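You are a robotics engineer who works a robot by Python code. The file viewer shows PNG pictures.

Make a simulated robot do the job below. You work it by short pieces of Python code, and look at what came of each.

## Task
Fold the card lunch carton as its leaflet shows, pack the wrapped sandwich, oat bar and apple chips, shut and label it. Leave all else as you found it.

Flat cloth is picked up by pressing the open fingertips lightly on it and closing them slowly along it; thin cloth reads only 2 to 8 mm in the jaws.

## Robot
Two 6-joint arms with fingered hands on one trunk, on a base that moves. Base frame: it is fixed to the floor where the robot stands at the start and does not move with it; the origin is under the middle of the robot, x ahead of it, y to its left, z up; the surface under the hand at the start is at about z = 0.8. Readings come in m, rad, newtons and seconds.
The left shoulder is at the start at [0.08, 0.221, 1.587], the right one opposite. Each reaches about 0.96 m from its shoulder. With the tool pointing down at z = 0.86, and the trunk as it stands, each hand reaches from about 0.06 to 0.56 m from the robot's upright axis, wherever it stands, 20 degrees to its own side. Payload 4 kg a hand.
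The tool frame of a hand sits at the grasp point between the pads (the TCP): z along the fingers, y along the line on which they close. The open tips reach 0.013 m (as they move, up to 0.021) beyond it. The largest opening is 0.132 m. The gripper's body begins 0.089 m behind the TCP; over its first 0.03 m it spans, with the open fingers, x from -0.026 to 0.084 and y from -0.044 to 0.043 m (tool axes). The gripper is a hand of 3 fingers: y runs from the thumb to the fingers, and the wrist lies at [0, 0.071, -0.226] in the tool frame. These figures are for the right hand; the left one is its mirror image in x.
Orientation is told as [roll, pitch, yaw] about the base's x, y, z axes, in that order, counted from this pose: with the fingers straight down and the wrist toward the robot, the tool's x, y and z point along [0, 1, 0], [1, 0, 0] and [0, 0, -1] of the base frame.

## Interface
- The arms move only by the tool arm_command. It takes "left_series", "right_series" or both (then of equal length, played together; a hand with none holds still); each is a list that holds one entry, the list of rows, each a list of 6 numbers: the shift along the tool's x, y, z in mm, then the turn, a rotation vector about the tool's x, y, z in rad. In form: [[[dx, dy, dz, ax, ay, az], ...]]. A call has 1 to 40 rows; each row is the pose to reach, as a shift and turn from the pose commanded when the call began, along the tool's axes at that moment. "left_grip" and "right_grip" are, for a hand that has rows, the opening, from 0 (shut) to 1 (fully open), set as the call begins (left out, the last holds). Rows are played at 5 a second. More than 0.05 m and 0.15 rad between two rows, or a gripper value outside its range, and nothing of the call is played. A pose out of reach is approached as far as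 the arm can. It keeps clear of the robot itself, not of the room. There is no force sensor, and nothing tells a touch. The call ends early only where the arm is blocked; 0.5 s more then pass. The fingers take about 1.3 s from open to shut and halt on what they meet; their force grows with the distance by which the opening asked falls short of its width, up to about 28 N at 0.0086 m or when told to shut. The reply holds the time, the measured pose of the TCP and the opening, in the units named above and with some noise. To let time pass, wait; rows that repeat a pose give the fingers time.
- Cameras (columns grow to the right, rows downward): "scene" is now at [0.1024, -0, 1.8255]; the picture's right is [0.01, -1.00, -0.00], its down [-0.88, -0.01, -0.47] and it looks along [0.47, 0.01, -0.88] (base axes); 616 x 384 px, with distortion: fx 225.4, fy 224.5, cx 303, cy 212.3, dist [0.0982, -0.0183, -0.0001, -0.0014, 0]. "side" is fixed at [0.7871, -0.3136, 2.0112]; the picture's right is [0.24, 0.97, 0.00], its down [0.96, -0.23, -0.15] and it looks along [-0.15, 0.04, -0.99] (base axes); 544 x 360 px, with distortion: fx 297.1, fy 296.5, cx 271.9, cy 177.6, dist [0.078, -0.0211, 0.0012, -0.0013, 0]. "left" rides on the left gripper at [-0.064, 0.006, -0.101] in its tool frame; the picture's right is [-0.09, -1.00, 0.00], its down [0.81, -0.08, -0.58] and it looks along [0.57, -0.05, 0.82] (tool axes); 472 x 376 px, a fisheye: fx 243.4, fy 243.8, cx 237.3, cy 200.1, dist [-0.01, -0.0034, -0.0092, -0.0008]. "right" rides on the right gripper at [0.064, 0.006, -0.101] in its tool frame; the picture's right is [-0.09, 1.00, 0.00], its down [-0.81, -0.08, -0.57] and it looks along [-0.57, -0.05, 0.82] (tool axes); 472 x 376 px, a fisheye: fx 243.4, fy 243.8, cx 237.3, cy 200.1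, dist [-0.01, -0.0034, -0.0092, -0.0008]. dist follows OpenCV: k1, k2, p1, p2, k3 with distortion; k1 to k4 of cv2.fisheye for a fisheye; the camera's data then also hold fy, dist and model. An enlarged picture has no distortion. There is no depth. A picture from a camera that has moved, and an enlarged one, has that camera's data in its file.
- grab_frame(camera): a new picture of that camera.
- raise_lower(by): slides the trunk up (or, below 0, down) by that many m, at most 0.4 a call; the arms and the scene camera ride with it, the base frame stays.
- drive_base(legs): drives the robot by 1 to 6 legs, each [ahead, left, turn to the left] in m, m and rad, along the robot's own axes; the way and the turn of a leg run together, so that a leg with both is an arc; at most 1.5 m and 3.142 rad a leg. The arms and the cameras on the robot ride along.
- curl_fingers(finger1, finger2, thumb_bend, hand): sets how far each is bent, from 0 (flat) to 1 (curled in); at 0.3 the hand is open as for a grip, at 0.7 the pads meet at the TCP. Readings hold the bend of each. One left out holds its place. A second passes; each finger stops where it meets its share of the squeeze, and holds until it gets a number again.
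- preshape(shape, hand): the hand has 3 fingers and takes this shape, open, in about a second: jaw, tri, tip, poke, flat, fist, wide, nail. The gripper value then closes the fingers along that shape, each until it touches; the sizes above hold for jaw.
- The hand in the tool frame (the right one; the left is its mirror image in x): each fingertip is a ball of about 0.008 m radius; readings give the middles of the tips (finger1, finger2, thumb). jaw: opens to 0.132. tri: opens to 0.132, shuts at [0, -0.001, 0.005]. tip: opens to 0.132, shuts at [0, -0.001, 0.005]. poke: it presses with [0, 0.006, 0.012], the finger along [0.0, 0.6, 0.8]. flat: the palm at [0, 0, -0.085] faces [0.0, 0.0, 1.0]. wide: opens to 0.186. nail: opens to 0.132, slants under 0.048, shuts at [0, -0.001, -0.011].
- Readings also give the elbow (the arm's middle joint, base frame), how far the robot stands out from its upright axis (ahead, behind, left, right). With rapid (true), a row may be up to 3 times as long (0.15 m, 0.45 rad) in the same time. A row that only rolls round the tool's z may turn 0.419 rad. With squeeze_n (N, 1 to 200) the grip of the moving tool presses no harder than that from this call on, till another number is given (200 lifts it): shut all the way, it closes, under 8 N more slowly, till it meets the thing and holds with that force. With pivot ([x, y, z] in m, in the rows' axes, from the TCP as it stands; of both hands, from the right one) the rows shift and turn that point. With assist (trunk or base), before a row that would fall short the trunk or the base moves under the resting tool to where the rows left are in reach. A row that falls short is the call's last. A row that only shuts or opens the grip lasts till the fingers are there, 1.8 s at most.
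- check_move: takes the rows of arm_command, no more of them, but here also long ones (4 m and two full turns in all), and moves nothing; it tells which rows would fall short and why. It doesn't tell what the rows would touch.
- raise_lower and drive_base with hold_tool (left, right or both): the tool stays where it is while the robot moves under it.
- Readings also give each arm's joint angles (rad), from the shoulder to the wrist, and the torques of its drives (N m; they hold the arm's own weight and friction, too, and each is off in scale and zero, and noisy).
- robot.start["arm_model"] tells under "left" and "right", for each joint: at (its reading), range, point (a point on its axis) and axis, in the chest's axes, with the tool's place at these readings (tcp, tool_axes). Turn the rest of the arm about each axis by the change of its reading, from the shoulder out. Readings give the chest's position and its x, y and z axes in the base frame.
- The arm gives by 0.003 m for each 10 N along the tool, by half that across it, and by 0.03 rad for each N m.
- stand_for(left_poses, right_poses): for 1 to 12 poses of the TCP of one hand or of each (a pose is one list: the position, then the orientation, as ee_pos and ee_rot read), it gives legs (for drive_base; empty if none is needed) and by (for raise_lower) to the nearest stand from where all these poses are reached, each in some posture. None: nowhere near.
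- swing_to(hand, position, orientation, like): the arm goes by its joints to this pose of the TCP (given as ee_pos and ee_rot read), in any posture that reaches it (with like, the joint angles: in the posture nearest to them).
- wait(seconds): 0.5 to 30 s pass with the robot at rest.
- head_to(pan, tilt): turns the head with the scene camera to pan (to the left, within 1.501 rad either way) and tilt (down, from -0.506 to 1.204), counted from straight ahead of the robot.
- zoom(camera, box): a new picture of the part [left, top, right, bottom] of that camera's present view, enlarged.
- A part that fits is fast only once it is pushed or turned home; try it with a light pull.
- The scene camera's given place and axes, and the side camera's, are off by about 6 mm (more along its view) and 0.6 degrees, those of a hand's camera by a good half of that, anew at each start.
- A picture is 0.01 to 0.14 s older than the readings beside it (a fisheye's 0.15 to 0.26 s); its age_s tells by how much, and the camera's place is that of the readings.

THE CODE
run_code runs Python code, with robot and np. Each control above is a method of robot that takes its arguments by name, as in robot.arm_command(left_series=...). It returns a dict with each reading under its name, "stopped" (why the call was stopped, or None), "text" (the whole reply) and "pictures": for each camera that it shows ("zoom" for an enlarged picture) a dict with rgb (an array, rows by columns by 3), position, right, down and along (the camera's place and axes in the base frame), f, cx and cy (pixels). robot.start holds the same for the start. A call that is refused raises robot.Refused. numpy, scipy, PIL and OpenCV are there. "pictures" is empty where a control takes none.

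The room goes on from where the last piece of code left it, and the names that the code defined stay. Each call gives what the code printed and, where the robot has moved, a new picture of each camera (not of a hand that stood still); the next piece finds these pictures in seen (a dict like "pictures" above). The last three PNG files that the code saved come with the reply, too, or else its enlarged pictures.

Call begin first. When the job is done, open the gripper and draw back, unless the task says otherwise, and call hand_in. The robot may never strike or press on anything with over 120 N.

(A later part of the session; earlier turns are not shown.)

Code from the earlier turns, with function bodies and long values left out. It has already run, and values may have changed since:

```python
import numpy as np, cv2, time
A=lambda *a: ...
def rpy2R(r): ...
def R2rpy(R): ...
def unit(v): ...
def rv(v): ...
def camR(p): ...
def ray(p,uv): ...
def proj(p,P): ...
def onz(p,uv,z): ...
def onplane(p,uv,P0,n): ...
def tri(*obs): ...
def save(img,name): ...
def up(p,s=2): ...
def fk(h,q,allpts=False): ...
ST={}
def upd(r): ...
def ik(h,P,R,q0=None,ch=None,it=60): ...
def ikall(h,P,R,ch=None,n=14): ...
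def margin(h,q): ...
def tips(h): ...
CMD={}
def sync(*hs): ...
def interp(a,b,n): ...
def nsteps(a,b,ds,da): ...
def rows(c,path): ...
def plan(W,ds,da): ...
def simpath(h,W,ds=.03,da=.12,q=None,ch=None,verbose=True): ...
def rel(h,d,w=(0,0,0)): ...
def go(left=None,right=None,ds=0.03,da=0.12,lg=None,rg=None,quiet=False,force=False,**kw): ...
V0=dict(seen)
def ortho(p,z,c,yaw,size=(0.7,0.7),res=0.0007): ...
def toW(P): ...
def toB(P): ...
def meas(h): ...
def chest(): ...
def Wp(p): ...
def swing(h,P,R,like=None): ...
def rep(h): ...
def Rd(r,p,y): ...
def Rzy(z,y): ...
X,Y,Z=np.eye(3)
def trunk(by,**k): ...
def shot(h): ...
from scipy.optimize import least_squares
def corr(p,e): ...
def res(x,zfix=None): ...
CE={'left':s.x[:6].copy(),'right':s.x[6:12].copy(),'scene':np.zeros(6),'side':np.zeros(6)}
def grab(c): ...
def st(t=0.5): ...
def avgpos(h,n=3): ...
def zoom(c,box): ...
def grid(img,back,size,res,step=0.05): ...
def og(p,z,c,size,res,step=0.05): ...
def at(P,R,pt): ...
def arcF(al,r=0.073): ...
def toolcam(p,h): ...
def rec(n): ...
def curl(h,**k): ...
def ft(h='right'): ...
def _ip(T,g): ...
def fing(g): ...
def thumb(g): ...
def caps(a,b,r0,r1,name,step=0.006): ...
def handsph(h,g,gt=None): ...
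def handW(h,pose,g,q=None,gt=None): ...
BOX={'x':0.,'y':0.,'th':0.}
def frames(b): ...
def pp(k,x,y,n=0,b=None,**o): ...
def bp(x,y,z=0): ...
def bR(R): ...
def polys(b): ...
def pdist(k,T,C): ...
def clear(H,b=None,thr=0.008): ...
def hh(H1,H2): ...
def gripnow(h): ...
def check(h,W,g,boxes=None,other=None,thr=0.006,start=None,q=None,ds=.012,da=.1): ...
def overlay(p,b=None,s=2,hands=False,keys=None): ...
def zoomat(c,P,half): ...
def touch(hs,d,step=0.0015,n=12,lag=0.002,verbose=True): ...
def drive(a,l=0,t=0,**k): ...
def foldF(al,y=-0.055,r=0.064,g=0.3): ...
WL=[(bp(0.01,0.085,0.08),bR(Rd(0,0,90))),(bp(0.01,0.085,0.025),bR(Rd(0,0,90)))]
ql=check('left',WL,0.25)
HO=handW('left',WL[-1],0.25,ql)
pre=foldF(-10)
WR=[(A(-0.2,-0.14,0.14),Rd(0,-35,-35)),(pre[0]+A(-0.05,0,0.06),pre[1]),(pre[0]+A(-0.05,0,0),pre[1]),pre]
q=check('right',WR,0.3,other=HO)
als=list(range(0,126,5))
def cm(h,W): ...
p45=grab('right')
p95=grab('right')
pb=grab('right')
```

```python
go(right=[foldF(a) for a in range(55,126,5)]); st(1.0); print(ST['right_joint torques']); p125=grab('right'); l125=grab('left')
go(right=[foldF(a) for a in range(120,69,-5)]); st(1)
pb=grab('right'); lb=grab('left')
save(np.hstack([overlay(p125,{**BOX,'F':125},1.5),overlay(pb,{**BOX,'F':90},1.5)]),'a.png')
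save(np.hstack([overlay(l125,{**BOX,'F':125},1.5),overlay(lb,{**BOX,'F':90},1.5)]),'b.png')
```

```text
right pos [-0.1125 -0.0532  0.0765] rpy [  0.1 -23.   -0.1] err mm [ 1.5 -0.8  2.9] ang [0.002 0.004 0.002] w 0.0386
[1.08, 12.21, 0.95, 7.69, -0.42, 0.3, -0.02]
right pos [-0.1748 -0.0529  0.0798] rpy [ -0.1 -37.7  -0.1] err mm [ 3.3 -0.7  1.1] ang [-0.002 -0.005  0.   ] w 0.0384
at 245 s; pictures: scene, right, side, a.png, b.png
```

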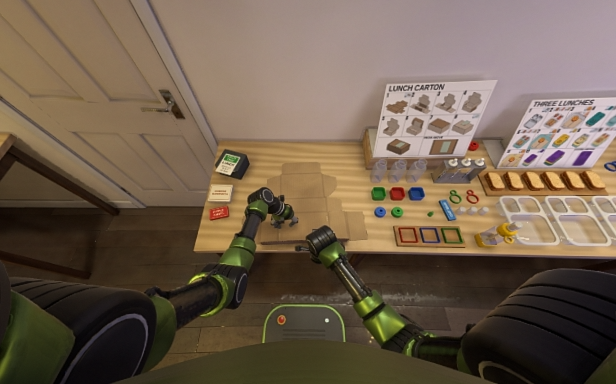

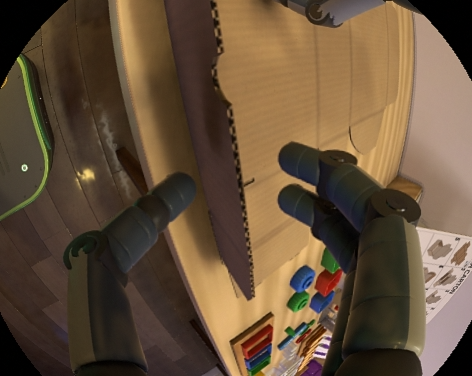

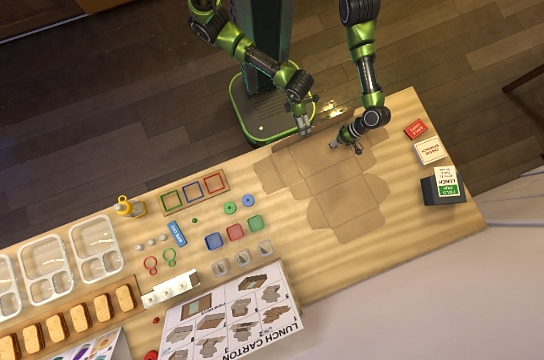

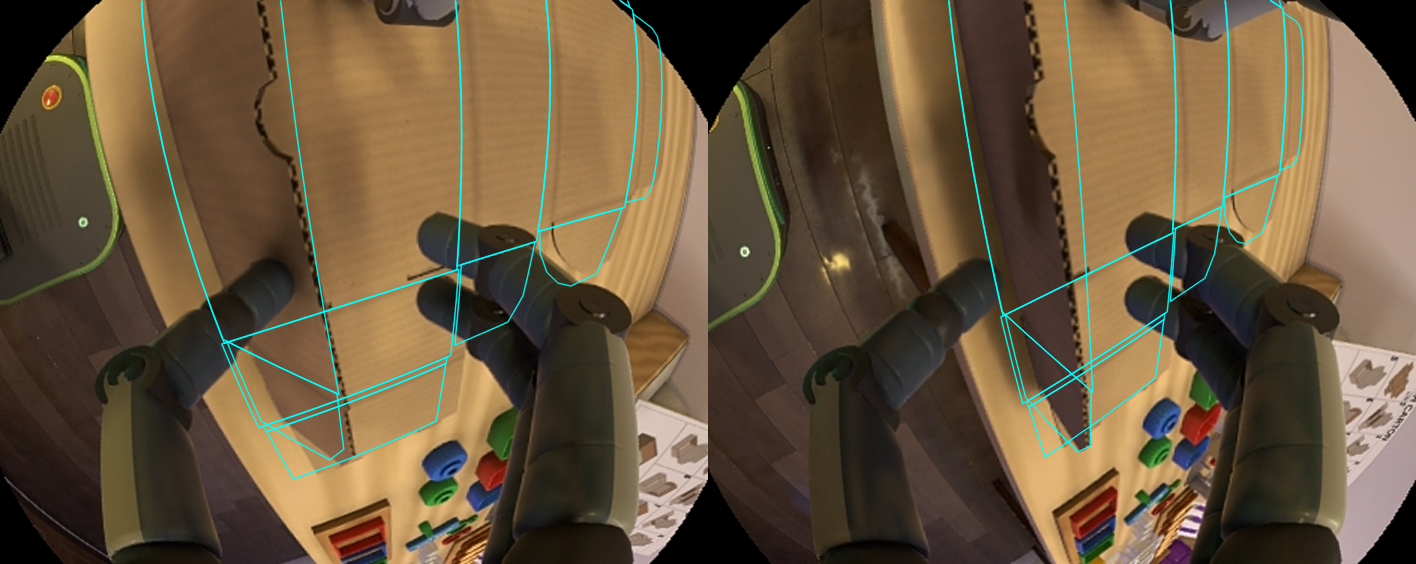

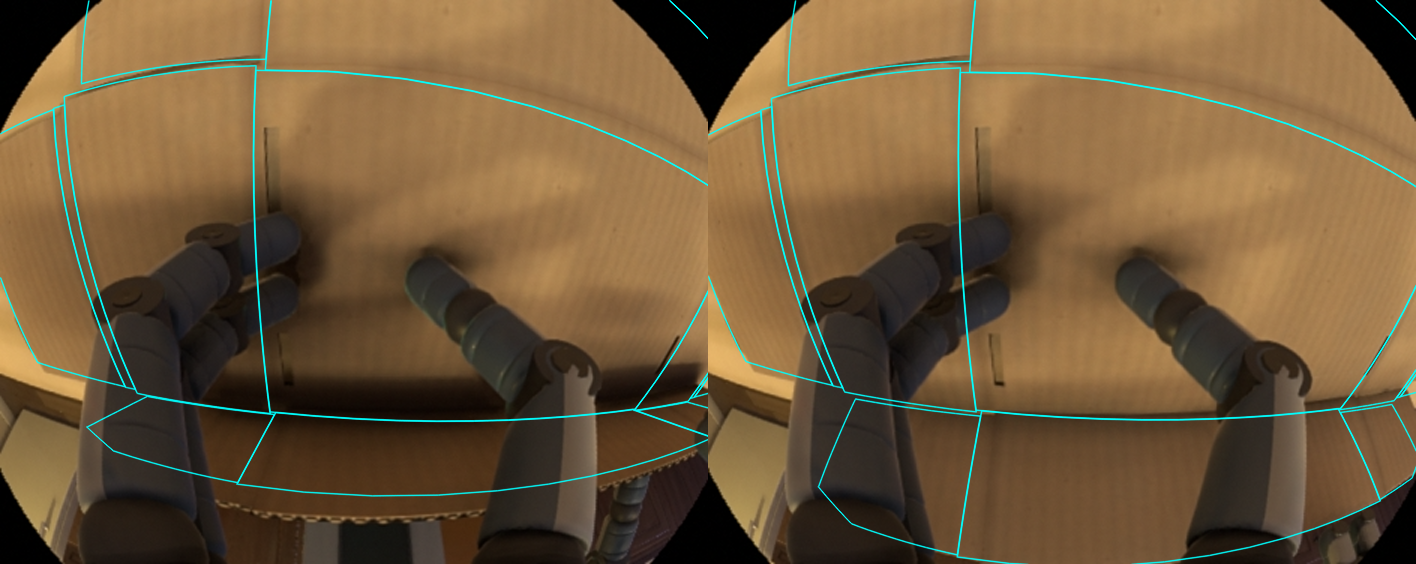

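```python
def calib(p,L):
    p=Wp(p)
    f=lambda e: np.r_[((proj(corr(p,e),[(x,y,0.002) for (x,y),_ in L])-A([u for _,u in L]))/0.8).ravel(),e[:2]/.006,e[2]/.02,e[3:]/.01]
    s=least_squares(f,np.zeros(6),x_scale=.001); print(s.x,s.fun[:-6].round(1)); return s.x
CE['scene']=calib(V0['zs'],[((.071,-.282),(508,171)),((-.071,-.282),(526,249)),((.071,.282),(161,213)),((-.071,.282),(165,295)),((-.146,0),(358,317)),((.305,.1075),(256,86)),((.305,-.1075),(375,73)),((.0405,.112),(268,217)),((-.0405,.112),(273,263)),((.0405,-.112),(407,200)),((-.0405,-.112),(416,245))])
CE['side']=calib(V0['zd'],[((.071,-.282),(93,222)),((-.071,-.282),(67,158)),((.071,.282),(343,116)),((-.071,.282),(315,57)),((-.146,0),(176,75)),((.305,.1075),(318,258)),((.305,-.1075),(220,296))])
lib6=r'''
def fit(keys,obs,b=None,apply=True):
    """obs: (pic,scale,panel,(x,y) or ((x1,y1),(x2,y2)),(u,v)); pixel in the picture as enlarged by scale"""
    b=dict(b or BOX); sc={k:(0.001 if k in('x','y','z') else 1.) for k in keys}
    def f(v):
        bb={**b,**{k:v[i]*sc[k] for i,k in enumerate(keys)}}; T=frames(bb); r=[]
        for p,s,k,g,uv in obs:
            d=ray(p,(A(uv)+.5)/s-.5)[0]; o=A(p['position']); R,t=T[k]; g=A(g)
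            if g.ndim==1:
                w=R@A(*g,0)+t-o; r+=list(1000*(w-(w@d)*d))
            else:
                a=R@A(*g[0],0)+t; c=R@A(*g[1],0)+t; r.append(1000*(a-o)@unit(np.cross(d,c-a)))
        return np.r_[r,0.02*(v-v0)]
    v0=A([b.get(k,0)/sc[k] for k in keys]); s=least_squares(f,v0)
    out={k:round(float(s.x[i]*sc[k]),4) for i,k in enumerate(keys)}
    print(out,'res',s.fun[:-len(keys)].round(1))
    if apply: BOX.update(out)
    return out
PIC={}
def look(c,P=None,half=None,b=None,s=1.5,ov=True,name=None,keys=None):
    P=bp(0.03,0,0.04) if P is None else P
    p=zoomat(c,P,half) if half else grab(c)
    n=name or c; PIC[n]=p
    save(overlay(p,b,s,keys=keys) if ov else up(p,s),n+'.png'); return p
'''
open('lib6.py','w').write(lib6); exec(lib6)
go(right=[rel('right',(0,0,0.035)),(A(-0.15,-0.2,0.18),Rd(0,-25,-40))],rg=1,quiet=True)
BOX.update(F=82,th=3,x=-0.087)
look('scene',half=65,s=2); look('side',half=90,s=2)
```

```text
[ 0.0035  0.0052  0.0006 -0.0116 -0.0063 -0.0064] [-4.   1.1  2.4 -0.2 -0.   0.3 -0.5 -0.  -1.4  0.3 -0.9 -0.4  0.9 -0.8  0.9  0.   1.6 -0.3 -0.2  0.3  1.  -0.2]
[ 0.0023 -0.0005 -0.0018  0.0025 -0.0014 -0.0035] [ 0.2  0.2 -0.5  0.   1.   1.7 -1.4 -0.5  1.7 -0.6 -0.6 -3.1 -0.2  2.2]
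Traceback (most recent call last):
  File "code42", line 33, in <module>
    go(right=[rel('right',(0,0,0.035)),(A(-0.15,-0.2,0.18),Rd(0,-25,-40))],rg=1,quiet=True)
    ~~^^^^^^^^^^^^^^^^^^^^^^^^^^^^^^^^^^^^^^^^^^^^^^^^^^^^^^^^^^^^^^^^^^^^^^^^^^^^^^^^^^^^^
RuntimeError: unreachable right err 0.0207 q [-0.13 -0.07  0.    1.96  0.22 -2.01  0.91]
at 245 s; pictures: none, as the robot has not moved
```

```python
go(right=[rel('right',(0,0,0.035),(0,-.1,0)),(A(-0.14,-0.2,0.17),Rd(0,-35,-45))],rg=1,quiet=True); st(.5)
BOX.update(F=82,th=3,x=-0.087)
look('scene',half=65,s=2); look('side',half=90,s=2)
```

```text
at 248 s; pictures: scene, right, side, scene.png, side.png
```

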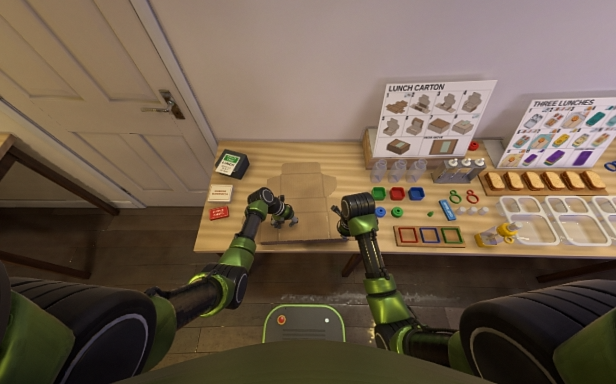

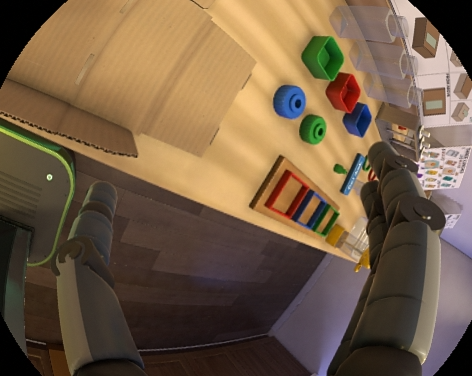

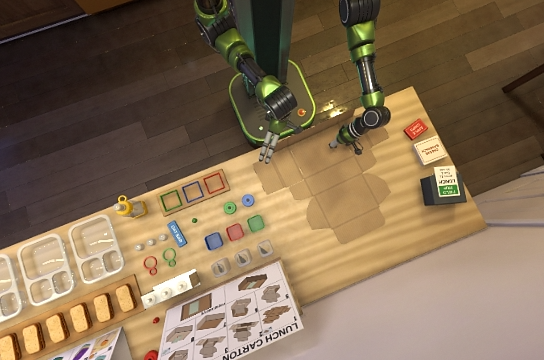

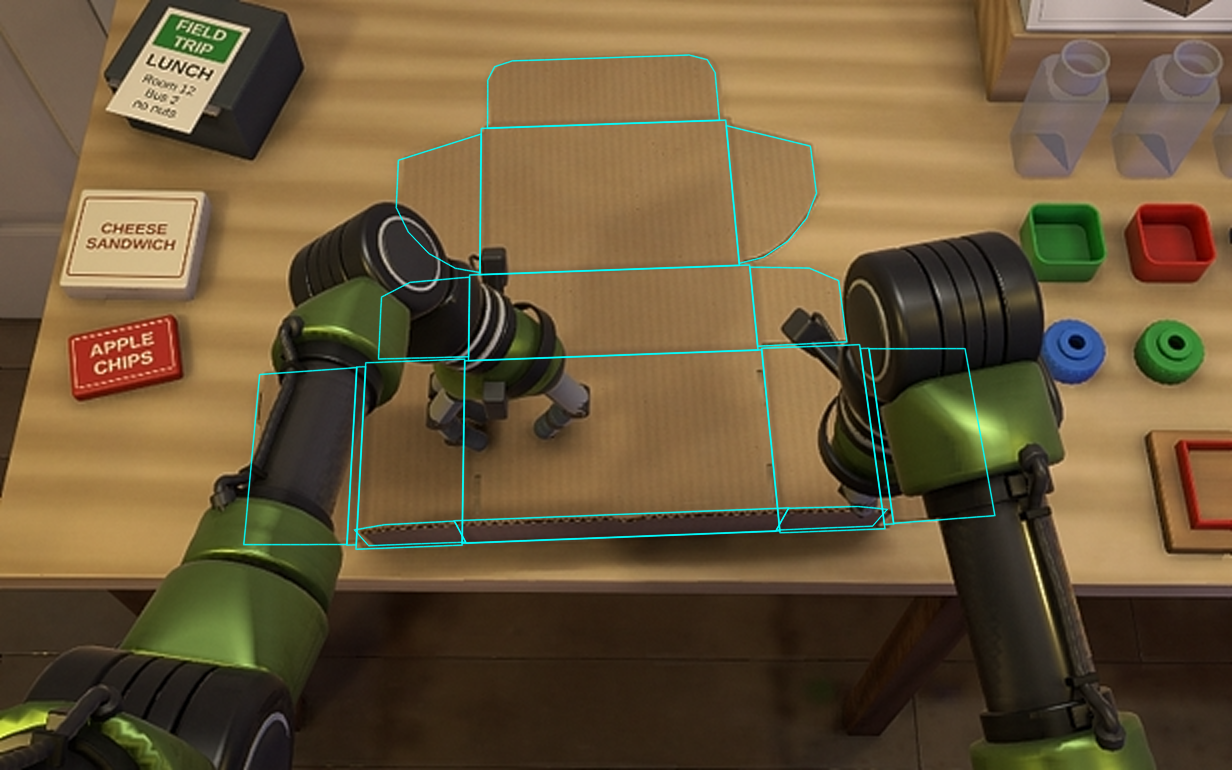

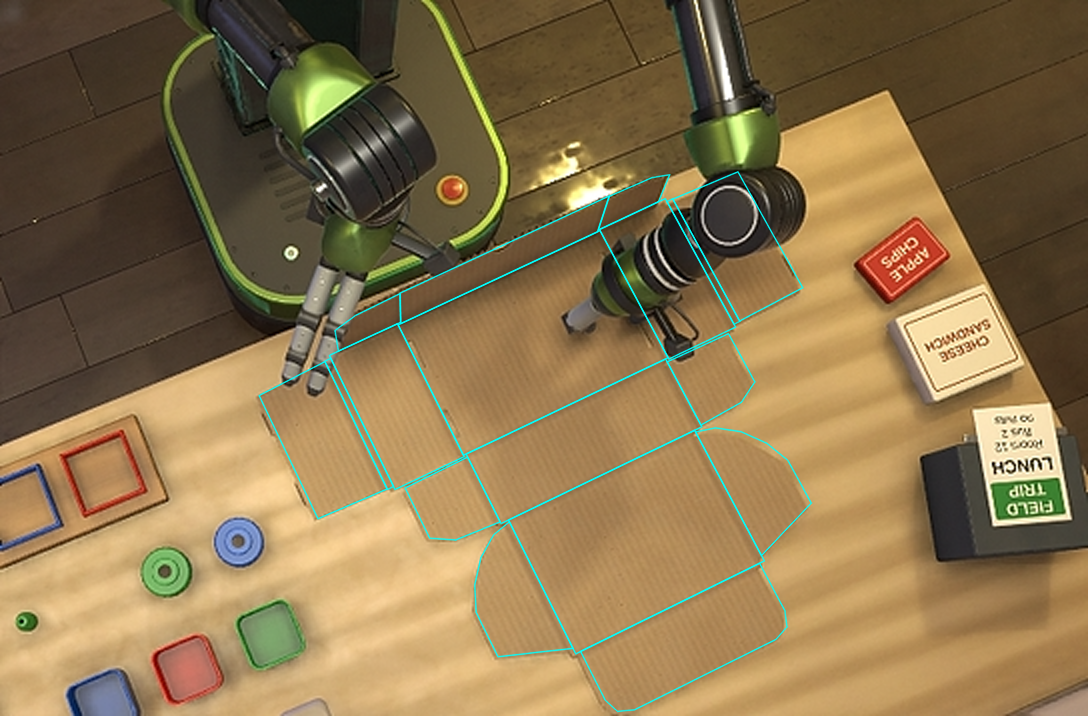

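```python
BOX.update(F=80,th=3,x=-0.087,y=0.002)
go(left=[rel('left',(0,0,0.1))],quiet=True)
def side(h,phi,dep,roll=0):
    m=1 if h=='left' else -1; p,d=np.radians([phi,dep])
    z=A(np.sin(p)*np.cos(d),-m*np.cos(p)*np.cos(d),-np.sin(d)); R=Rzy(z,Z)
    return R@rv([0,0,m*np.radians(roll)])
c,C=chest()
def foldB(al,pt=(0.235,0.152),g=0.3,phi=35):
    dep=np.interp(al,[0,10,40,150],[42,40,20,20]); roll=np.interp(al,[0,10,150],[0,0,110])
    return at(pp('fl',*pt,-0.0095,B=al),bR(side('left',np.interp(al,[0,60],[phi,10]),dep,roll)),thumb(g))
print(foldB(60)[1])
for dx,dz in[(0.06,0),(0.06,-0.06),(0.06,-.12),(0.1,-.06)]:
    ch=(c+A(dx,0,dz),C)
    print(dx,dz)
    for al in(7,40,90,140):
        print('  L',al,[q.round(2).tolist() for q in ikall('left',*foldB(al),ch=ch,n=6)])
    for pit,z in((-20,0.06),(-60,0.1)):
        print('  R',pit,[q.round(2).tolist() for q in ikall('right',(-0.175,0,z),Rd(0,pit,3),ch=ch,n=5)])
```

```text
[[ 0.8029 -0.5574  0.2114]
 [-0.0369 -0.4004 -0.9156]
 [ 0.595   0.7273 -0.342 ]]
0.06 0
  L 7 [[0.08, 0.68, 0.0, 0.33, 0.18, -0.93, -1.13]]
  L 40 [[0.23, 0.3, 0.0, 1.05, -2.56, 1.05, 1.25], [0.23, 0.3, 0.0, 1.05, 0.58, -1.05, -1.89]]
  L 90 [[0.36, -0.11, 0.0, 1.61, -2.2, 1.02, 0.43], [0.36, -0.11, 0.0, 1.61, 0.94, -1.02, -2.71]]
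  L 140 [[0.65, -0.3, 0.0, 1.43, -1.58, 1.26, -0.81], [0.65, -0.3, 0.0, 1.43, 1.56, -1.26, 2.34]]
  R -20 [[-0.7, -0.07, 0.0, 1.61, 0.21, -1.83, 0.66]]
  R -60 [[-1.06, -0.33, 0.0, 1.78, -0.3, -1.27, 1.06], [-1.06, -0.33, 0.0, 1.78, 2.84, 1.27, -2.08]]
0.06 -0.06
  L 7 [[0.08, 0.48, 0.0, 0.88, 0.15, -1.28, -1.07]]
  L 40 [[0.23, 0.25, 0.0, 1.3, -2.61, 1.21, 1.37], [0.23, 0.25, 0.0, 1.3, 0.53, -1.21, -1.77]]
  L 90 [[0.36, -0.12, 0.0, 1.8, -2.28, 1.13, 0.59], [0.36, -0.12, 0.0, 1.8, 0.86, -1.13, -2.56]]
  L 140 [[0.65, -0.37, 0.0, 1.68, -1.63, 1.27, -0.62], [0.65, -0.37, 0.0, 1.68, 1.51, -1.27, 2.52]]
  R -20 [[-0.7, -0.08, 0.0, 1.8, 0.23, -2.0, 0.7]]
  R -60 [[-1.06, -0.35, 0.0, 1.98, -0.29, -1.43, 1.01], [-1.06, -0.35, 0.0, 1.98, 2.85, 1.43, -2.13]]
0.06 -0.12
  L 7 [[0.08, 0.43, 0.0, 1.14, 0.14, -1.48, -1.04]]
  L 40 [[0.23, 0.24, 0.0, 1.48, -2.64, 1.37, 1.46], [0.23, 0.24, 0.0, 1.48, 0.51, -1.37, -1.68]]
  L 90 [[0.36, -0.11, 0.0, 1.96, -2.33, 1.24, 0.73], [0.36, -0.11, 0.0, 1.96, 0.81, -1.24, -2.41]]
  L 140 [[0.65, -0.42, 0.0, 1.89, -1.68, 1.28, -0.45], [0.65, -0.42, 0.0, 1.89, 1.46, -1.28, 2.69]]
  R -20 []
  R -60 [[-1.06, -0.35, 0.0, 2.15, -0.29, -1.6, 0.96], [-1.06, -0.35, 0.0, 2.15, 2.85, 1.6, -2.18]]
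0.1 -0.06
  L 7 [[0.09, 0.33, 0.0, 1.11, 0.14, -1.36, -1.06]]
  L 40 [[0.25, 0.14, 0.0, 1.44, -2.61, 1.26, 1.37], [0.25, 0.14, 0.0, 1.44, 0.53, -1.26, -1.77]]
  L 90 [[0.41, -0.22, 0.0, 1.89, -2.26, 1.16, 0.55], [0.41, -0.22, 0.0, 1.89, 0.89, -1.16, -2.59]]
  L 140 [[0.77, -0.45, 0.0, 1.72, -1.66, 1.39, -0.66], [0.77, -0.45, 0.0, 1.72, 1.48, -1.39, 2.48]]
  R -20 [[-0.77, -0.16, 0.0, 1.87, 0.25, -1.98, 0.78]]
  R -60 [[-1.21, -0.4, 0.0, 2.01, -0.32, -1.47, 1.16], [-1.21, -0.4, 0.0, 2.01, 2.82, 1.47, -1.98]]
at 250 s; pictures: scene, left, side
```

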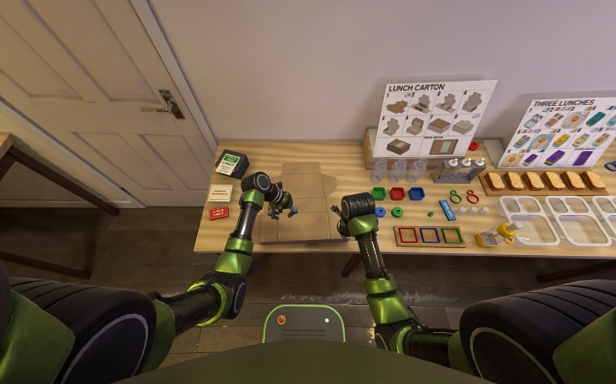

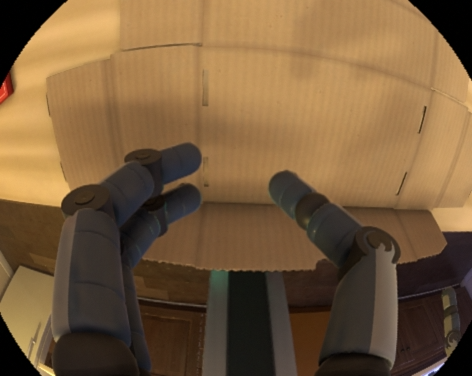

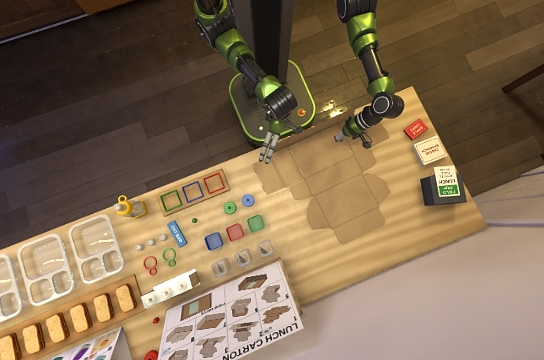

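```python
drive(0.06); trunk(-0.025)
LP=at(pp('fl',0.235,0.205,0.0)+A(0,0,0.011),bR(side('left',35,42)),thumb(0.3))
WL=[(A(-0.02,0.16,0.15),Rd(0,-40,40)),(A(0.08,0.19,0.12),Rd(0,-48,-20)),(LP[0]+A(0,0,0.06),LP[1]),LP]
ql=check('left',WL,0.3)
RP=at(pp('F',-0.0765-0.055,-0.004),bR(Rd(0,-22,0)),(0,0,0.004))
WR=[(A(-0.19,-0.08,0.15),Rd(0,-40,-15)),(RP[0]-0.05*RP[1][:,2],bR(Rd(0,-30,0))),RP]
check('right',WR,0.3,other=handW('left',LP,.3,ql))
go(left=WL,lg=.3); go(right=WR,rg=.3); st(.5)
look('right')
```

```text
None [-0.5358 -0.004   0.718 ]
chest [-0.5323 -0.004   0.6948]
left ikerr 0.0000 margin 0.19 jump 0.13 q [ 0.17  0.54  0.    0.67  0.13 -1.15 -1.12] hands 135 palm/cam {'ttip-table': '4@3'}
right ikerr 0.0000 margin 0.13 jump 0.05 q [-0.7  -0.1   0.    1.71  0.19 -1.86  0.67] hands 157 wrist/forearm {}
left pos [0.1488 0.2076 0.0368] rpy [ -0.5 -47.8 -51.9] err mm [1.8 1.4 0.7] ang [-0.001  0.006 -0.004] w 0.0389
right pos [-0.1757 -0.0048  0.0597] rpy [ -0.2 -21.9   2.8] err mm [-1.5  1.8  0.8] ang [-0.004  0.001 -0.005] w 0.0387
at 262 s; pictures: scene, right, left, side, right.png
```

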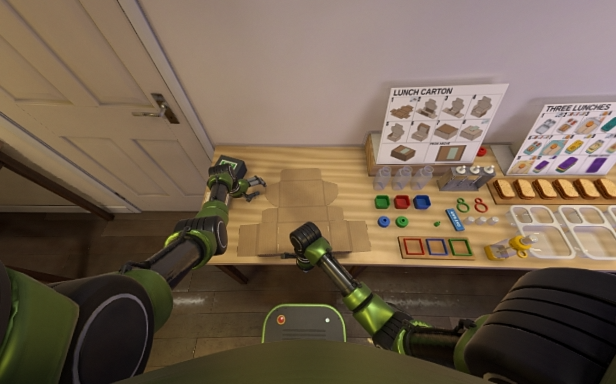

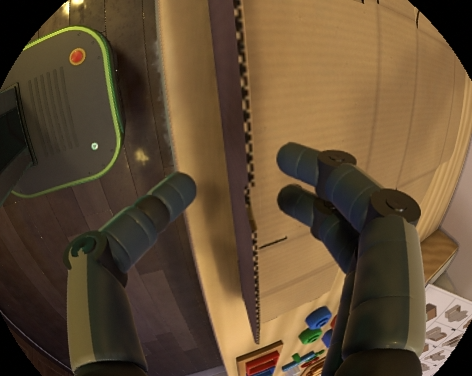

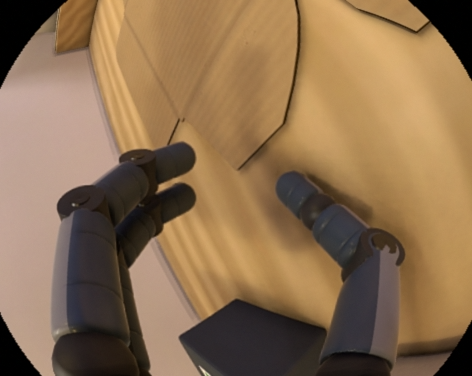

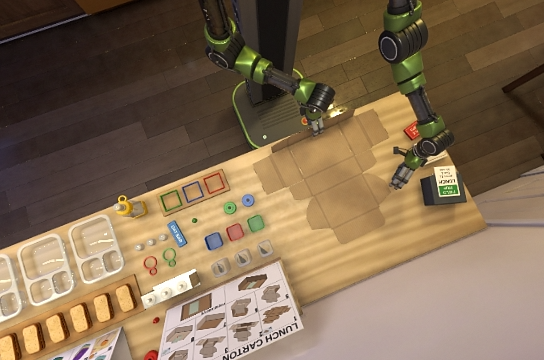

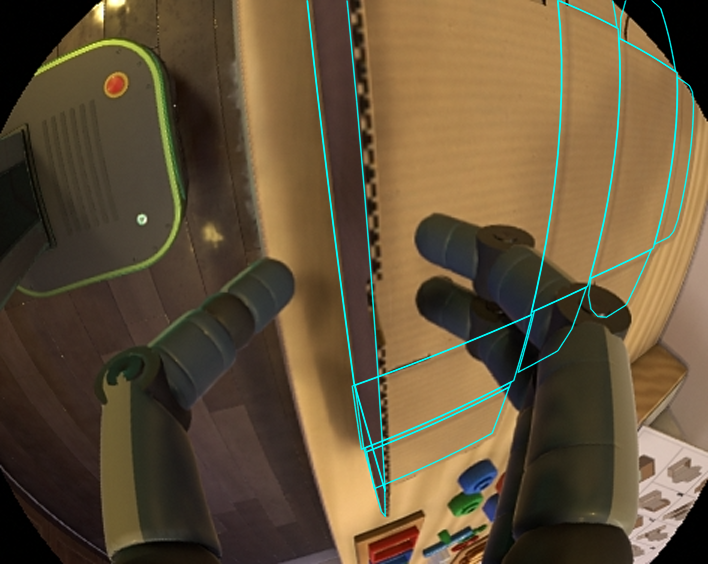

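```python
go(right=rel('right',(0.002,0,0)),rg=0.0); st(1.0); ft()
P0=CMD['right']
go(right=(P0[0]+A(-0.012,0,0.04),bR(Rd(0,-45,0))),ds=0.006,da=0.05); st(.7); ft()
look('left',ov=False); look('right',ov=False)
```

```text
right pos [-0.1718 -0.0042  0.0591] rpy [ -0.2 -21.9   2.8] err mm [0.4 2.4 0.2] ang [-0.004  0.001 -0.005] w 0.0224
264.3 [[12.0, 6.0, 4.0], [-13.0, 6.0, 5.0], [-1.0, -9.0, 3.0]] [0.71, 0.71, 0.69] 0.0009
right pos [-0.1837 -0.0061  0.0995] rpy [  0.  -44.9   3.1] err mm [0.5 0.5 0.6] ang [-0.     0.001  0.002] w 0.0012
267.4 [[13.0, 7.0, 5.0], [-13.0, 6.0, 5.0], [0.0, -7.0, 2.0]] [0.71, 0.71, 0.69] 0.0012
at 267 s; pictures: scene, right, side, left.png, right.png
```

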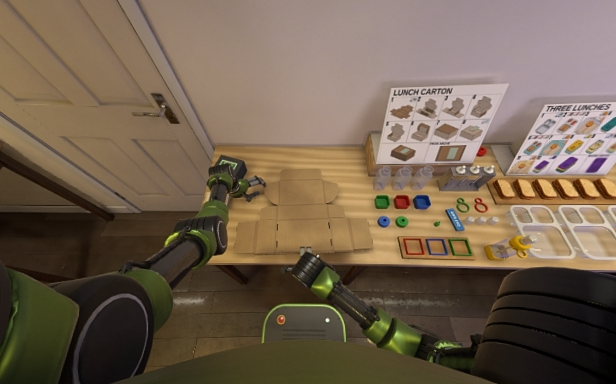

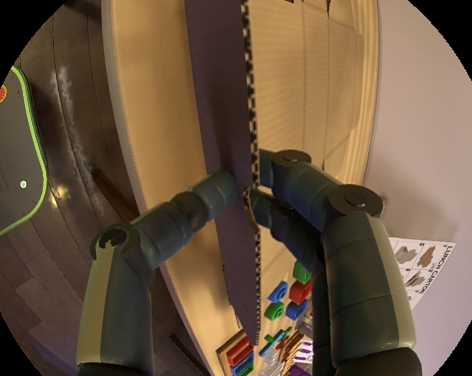

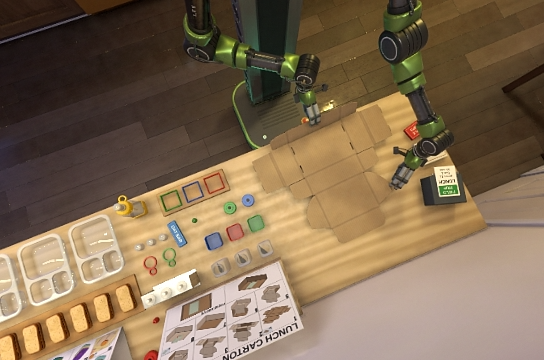

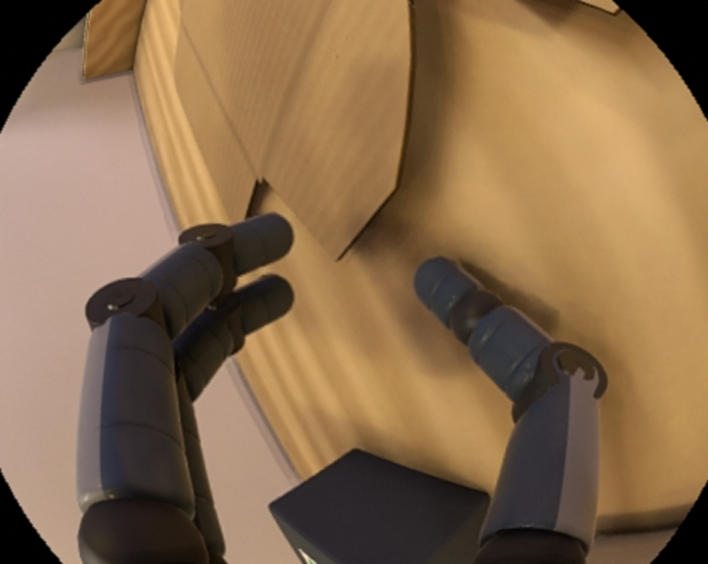

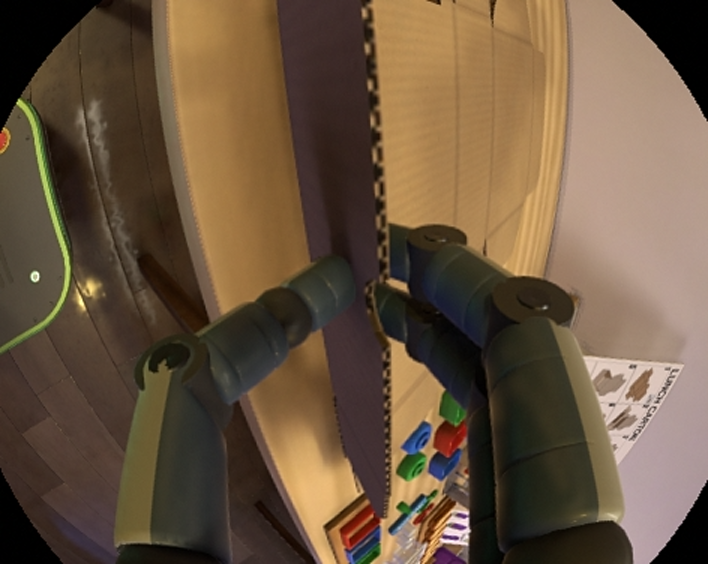

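```python
go(right=(P0[0]+A(-0.015,0,0.085),bR(Rd(0,-58,0))),ds=0.006,da=0.05); st(.7); ft()
pl=look('left',ov=False); ps=look('scene',P=A(0.15,0.1,0.02),half=35,ov=False); pd=look('side',P=A(0.15,0.1,0.02),half=45,ov=False)
```

```text
right pos [-0.186 -0.006  0.144] rpy [ -0.  -57.9   2.9] err mm [1.2 0.6 0.1] ang [-0.     0.002 -0.002] w 0.0012
270.2 [[13.0, 7.0, 5.0], [-13.0, 6.0, 5.0], [0.0, -7.0, 2.0]] [0.71, 0.71, 0.69] 0.0012
at 270 s; pictures: scene, right, side, left.png, scene.png, side.png
```

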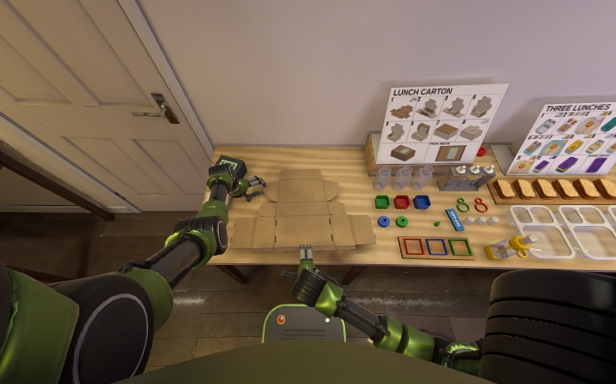

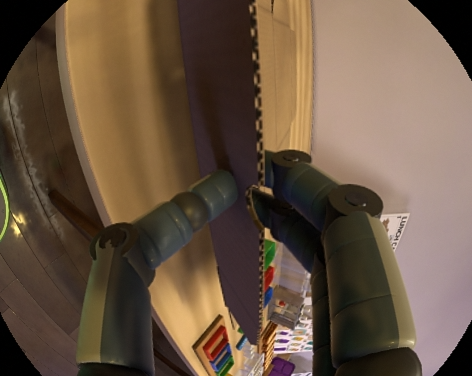

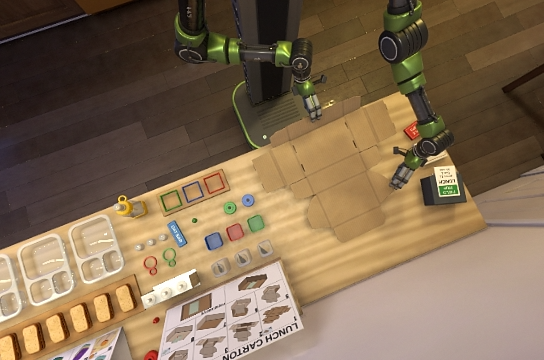

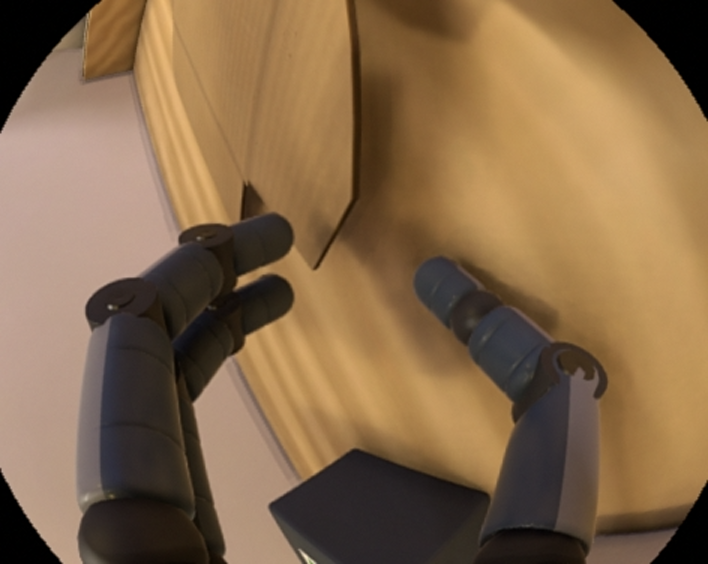

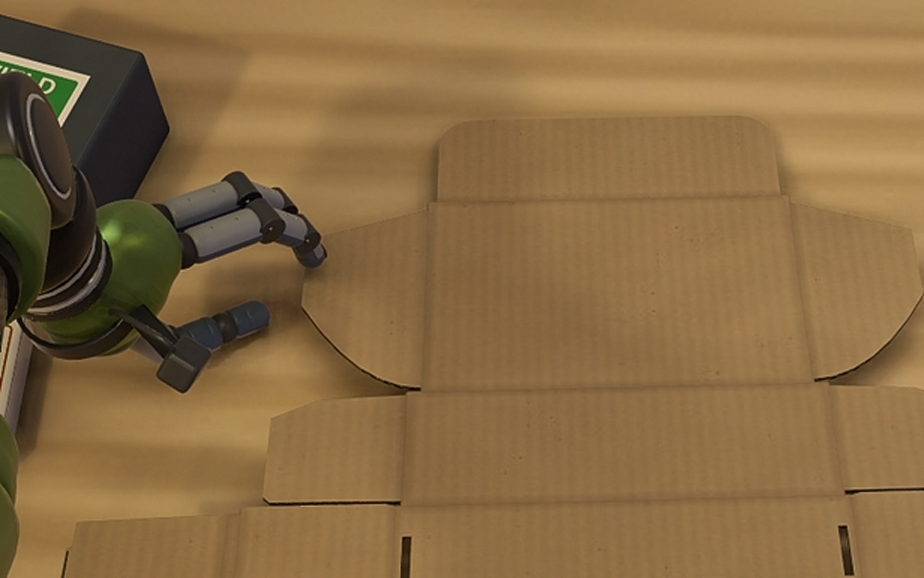

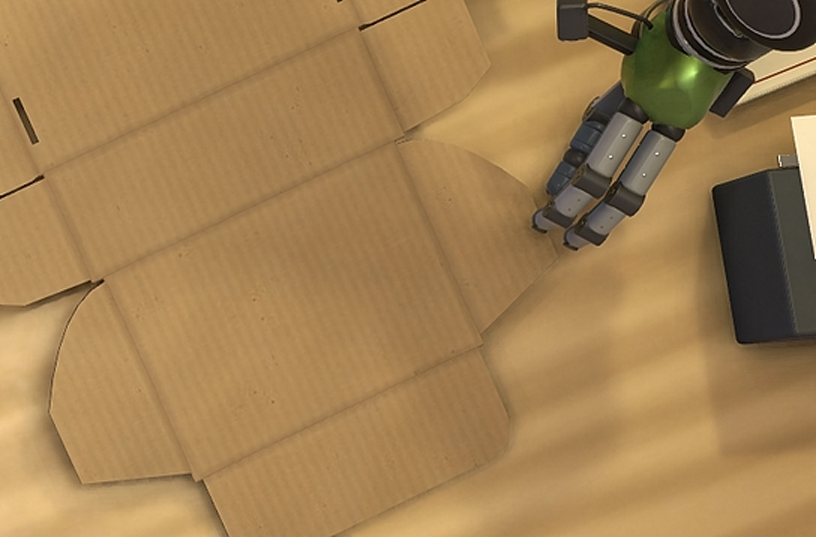

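```python
def T3(*o): 
    X_,e=tri(*[(p,(A(uv)+.5)/s-.5) for p,s,uv in o]); print(X_,e); return X_
T3((pl,1.5,(356,198)),(ps,1.5,(302,305)))
T3((pl,1.5,(317,268)),(pd,1.5,(558,260)))
T3((pl,1.5,(246,182)),(ps,1.5,(428,209)),(pd,1.5,(481,332)))
print(tips('left'))
```

```text
[0.1282 0.1872 0.0343] [0.0002, 0.0002]
[0.1813 0.1898 0.0233] [0.0009, 0.0009]
[0.2058 0.1226 0.0206] [0.0014, 0.0014, 0.0003]
[[0.1527 0.1827 0.0539]
 [0.1714 0.1968 0.0529]
 [0.1386 0.2211 0.0125]]
at 270 s; pictures: none, as the robot has not moved
```

```python
R_=CMD['left'][1]
go(left=at((0.139,0.166,0.011),R_,thumb(.3)),ds=0.012)
go(left=rel('left',(0,0,0.012)),right=(P0[0]+A(-0.012,0,0.04),bR(Rd(0,-45,0))),ds=0.008,da=0.05)
go(right=P0,ds=0.008,da=0.06)
go(right=CMD['right'],rg=0.35); st(1)
go(right=[(P0[0]-0.045*P0[1][:,2],bR(Rd(0,-32,0))),(A(-0.16,-0.06,0.16),Rd(0,-40,-25))]); st(.5)
look('scene',half=60,s=2,b={**BOX,'B':10}); look('left',b={**BOX,'B':10})
```

```text
left pos [0.1488 0.1526 0.0333] rpy [ -0.4 -47.7 -51.9] err mm [-0.2 -0.6 -1.8] ang [ 0.001  0.007 -0.004] w 0.0389
left pos [0.1494 0.1536 0.0477] rpy [ -0.3 -48.  -51.8] err mm [0.4 0.5 0.6] ang [-0.001  0.003 -0.   ] w 0.0389
right pos [-0.1831 -0.0037  0.099 ] rpy [  0.2 -45.    2.7] err mm [1.1 2.9 0.1] ang [ 0.002 -0.    -0.003] w 0.0007
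right pos [-0.1718 -0.0061  0.0579] rpy [ -0.2 -22.2   3.1] err mm [ 0.4  0.4 -1. ] ang [-0.003 -0.003  0.001] w 0.0006
right pos [-0.1721 -0.006   0.0576] rpy [ -0.2 -22.1   3.1] err mm [ 0.1  0.6 -1.3] ang [-0.003 -0.002  0.001] w 0.0456
right pos [-0.1592 -0.0583  0.1605] rpy [ -0.1 -39.9 -25.1] err mm [0.8 1.7 0.5] ang [-0.     0.001 -0.002] w 0.0457
at 280 s; pictures: scene, right, left, side, scene.png, left.png
```

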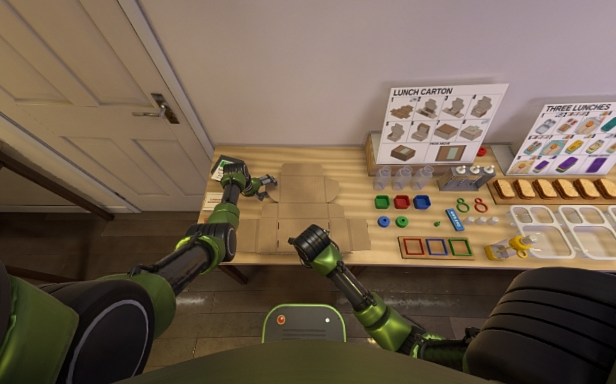

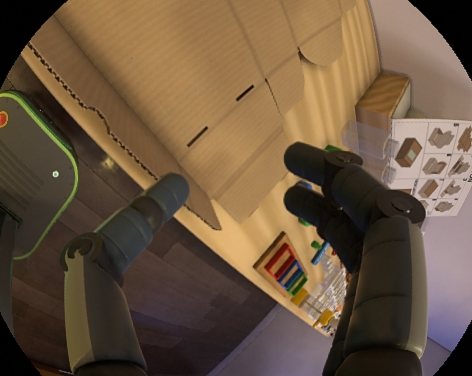

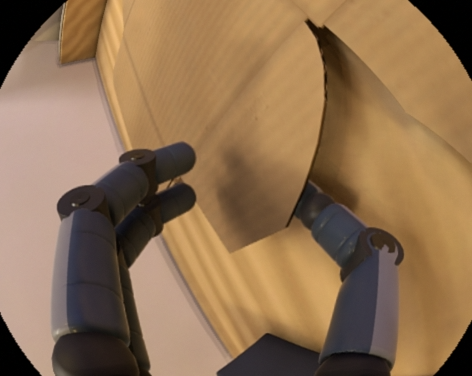

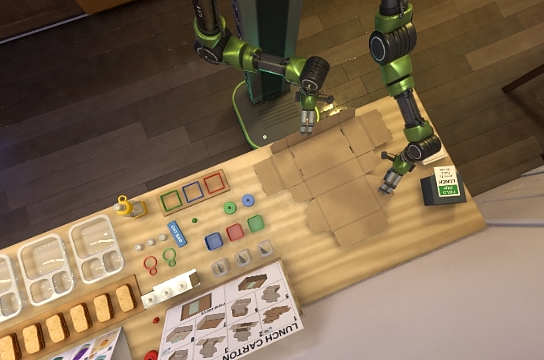

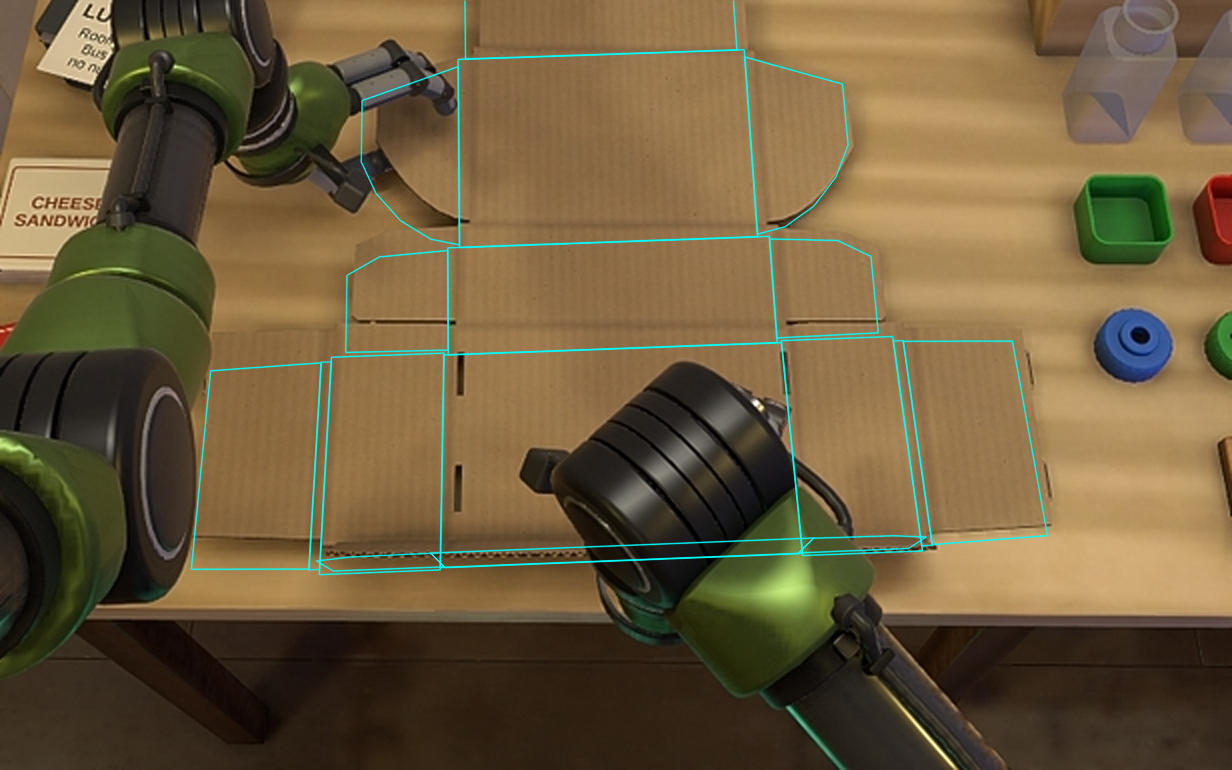

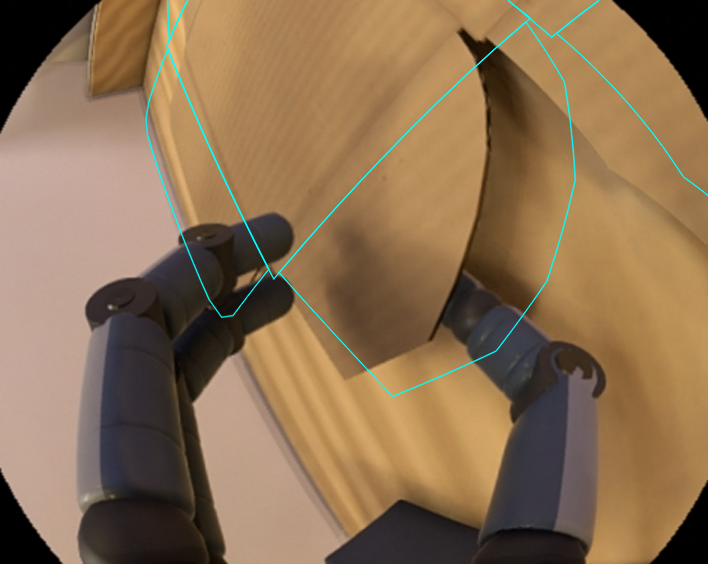

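```python
BOX.update(x=-0.076,y=-0.003,th=1.0,F=74,B=7)
WR=[(bp(-0.02,-0.02,0.13),bR(Rd(0,-15,-70))),(bp(-0.015,0.0,0.10),bR(Rd(0,0,-90))),(bp(-0.015,0.0,0.025),bR(Rd(0,0,-90)))]
check('right',WR,1.0)
go(right=WR[0],rg=1,quiet=True); go(right=WR[1:]); 
go(right=(bp(-0.015,0.0,0.009),WR[-1][1]),ds=.006); print(tips('right')[:,2])
def foldB(al,pt=(0.235,0.128),g=0.3):
    dep=np.interp(al,[0,10,20,150],[30,24,18,15]); roll=np.interp(al,[0,10,90,150],[0,0,62,80])
    return at(pp('fl',*pt,-0.0095,B=al),bR(side('left',np.interp(al,[0,60],[28,12]),dep,roll)),thumb(g))
als=list(range(10,91,5))
check('left',[foldB(a) for a in als],0.3,boxes=[{'B':a} for a in als],ds=1,da=1)
```

```text
right ikerr 0.0000 margin 0.15 jump 0.07 q [-0.39  0.06  0.    1.4   0.68 -1.26  1.79] hands 137 wrist/forearm {}
right pos [-0.0901 -0.0018  0.0237] rpy [  0.   -0.2 -89.1] err mm [ 0.8  1.4 -1.3] ang [-0.003 -0.    -0.002] w 0.1315
right pos [-0.09   -0.0027  0.0116] rpy [  0.1  -0.2 -89.1] err mm [1.  0.6 2.6] ang [-0.004 -0.002 -0.002] w 0.1317
[0.0064 0.007  0.0073]
left ikerr 0.0103 margin 0.18 jump 0.52 q [ 0.28 -0.1   0.    1.63  0.94 -0.98 -2.6 ] hands 77 ftip/palm {'tprox-fl': '-2@0', 'tmid-fl': '-6@0', 'ttip-fl': '-3@0'}
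at 285 s; pictures: scene, right, side
```

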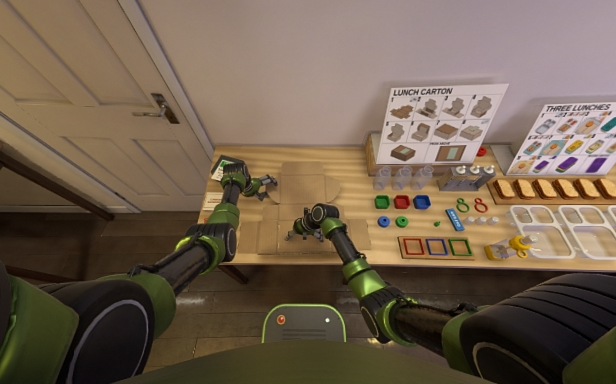

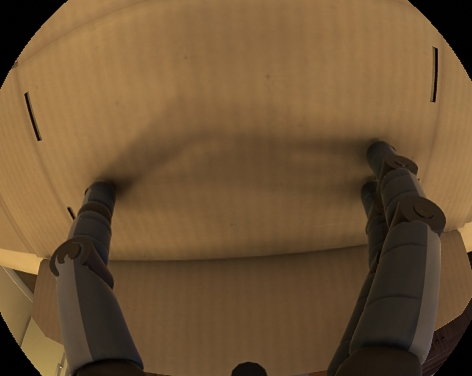

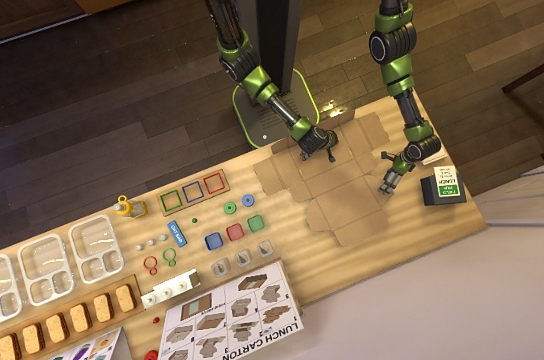

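```python
def foldB(al,pt=(0.232,0.130),g=0.3):
    dep=np.interp(al,[0,10,20,35,150],[36,33,26,16,15]); roll=np.interp(al,[0,10,90,150],[0,0,62,80])
    return at(pp('fl',*pt,-0.0095,B=al),bR(side('left',np.interp(al,[0,60],[36,12]),dep,roll)),thumb(g))
als=list(range(10,46,5))
check('left',[foldB(a) for a in als],0.3,boxes=[{'B':a} for a in als],ds=1,da=1)
go(left=[foldB(a) for a in als],ds=0.012,da=0.08); st(.5)
look('left',b={**BOX,'B':35,'L':10,'fl':15}); look('side',half=70,b={**BOX,'B':35,'L':10,'fl':15})
```

```text
left ikerr 0.0000 margin 0.54 jump 0.23 q [ 0.19  0.27  0.    1.13  0.65 -1.05 -1.92] hands 129 ftip/cam {'tprox-fl': '-2@0', 'tmid-fl': '-11@1', 'ttip-fl': '-8@0'}
left pos [0.104  0.1239 0.1295] rpy [  57.6  -58.7 -132.5] err mm [ 0.6  0.8 -0.5] ang [0.005 0.    0.001] w 0.0386
at 290 s; pictures: scene, left, side, left.png, side.png
```

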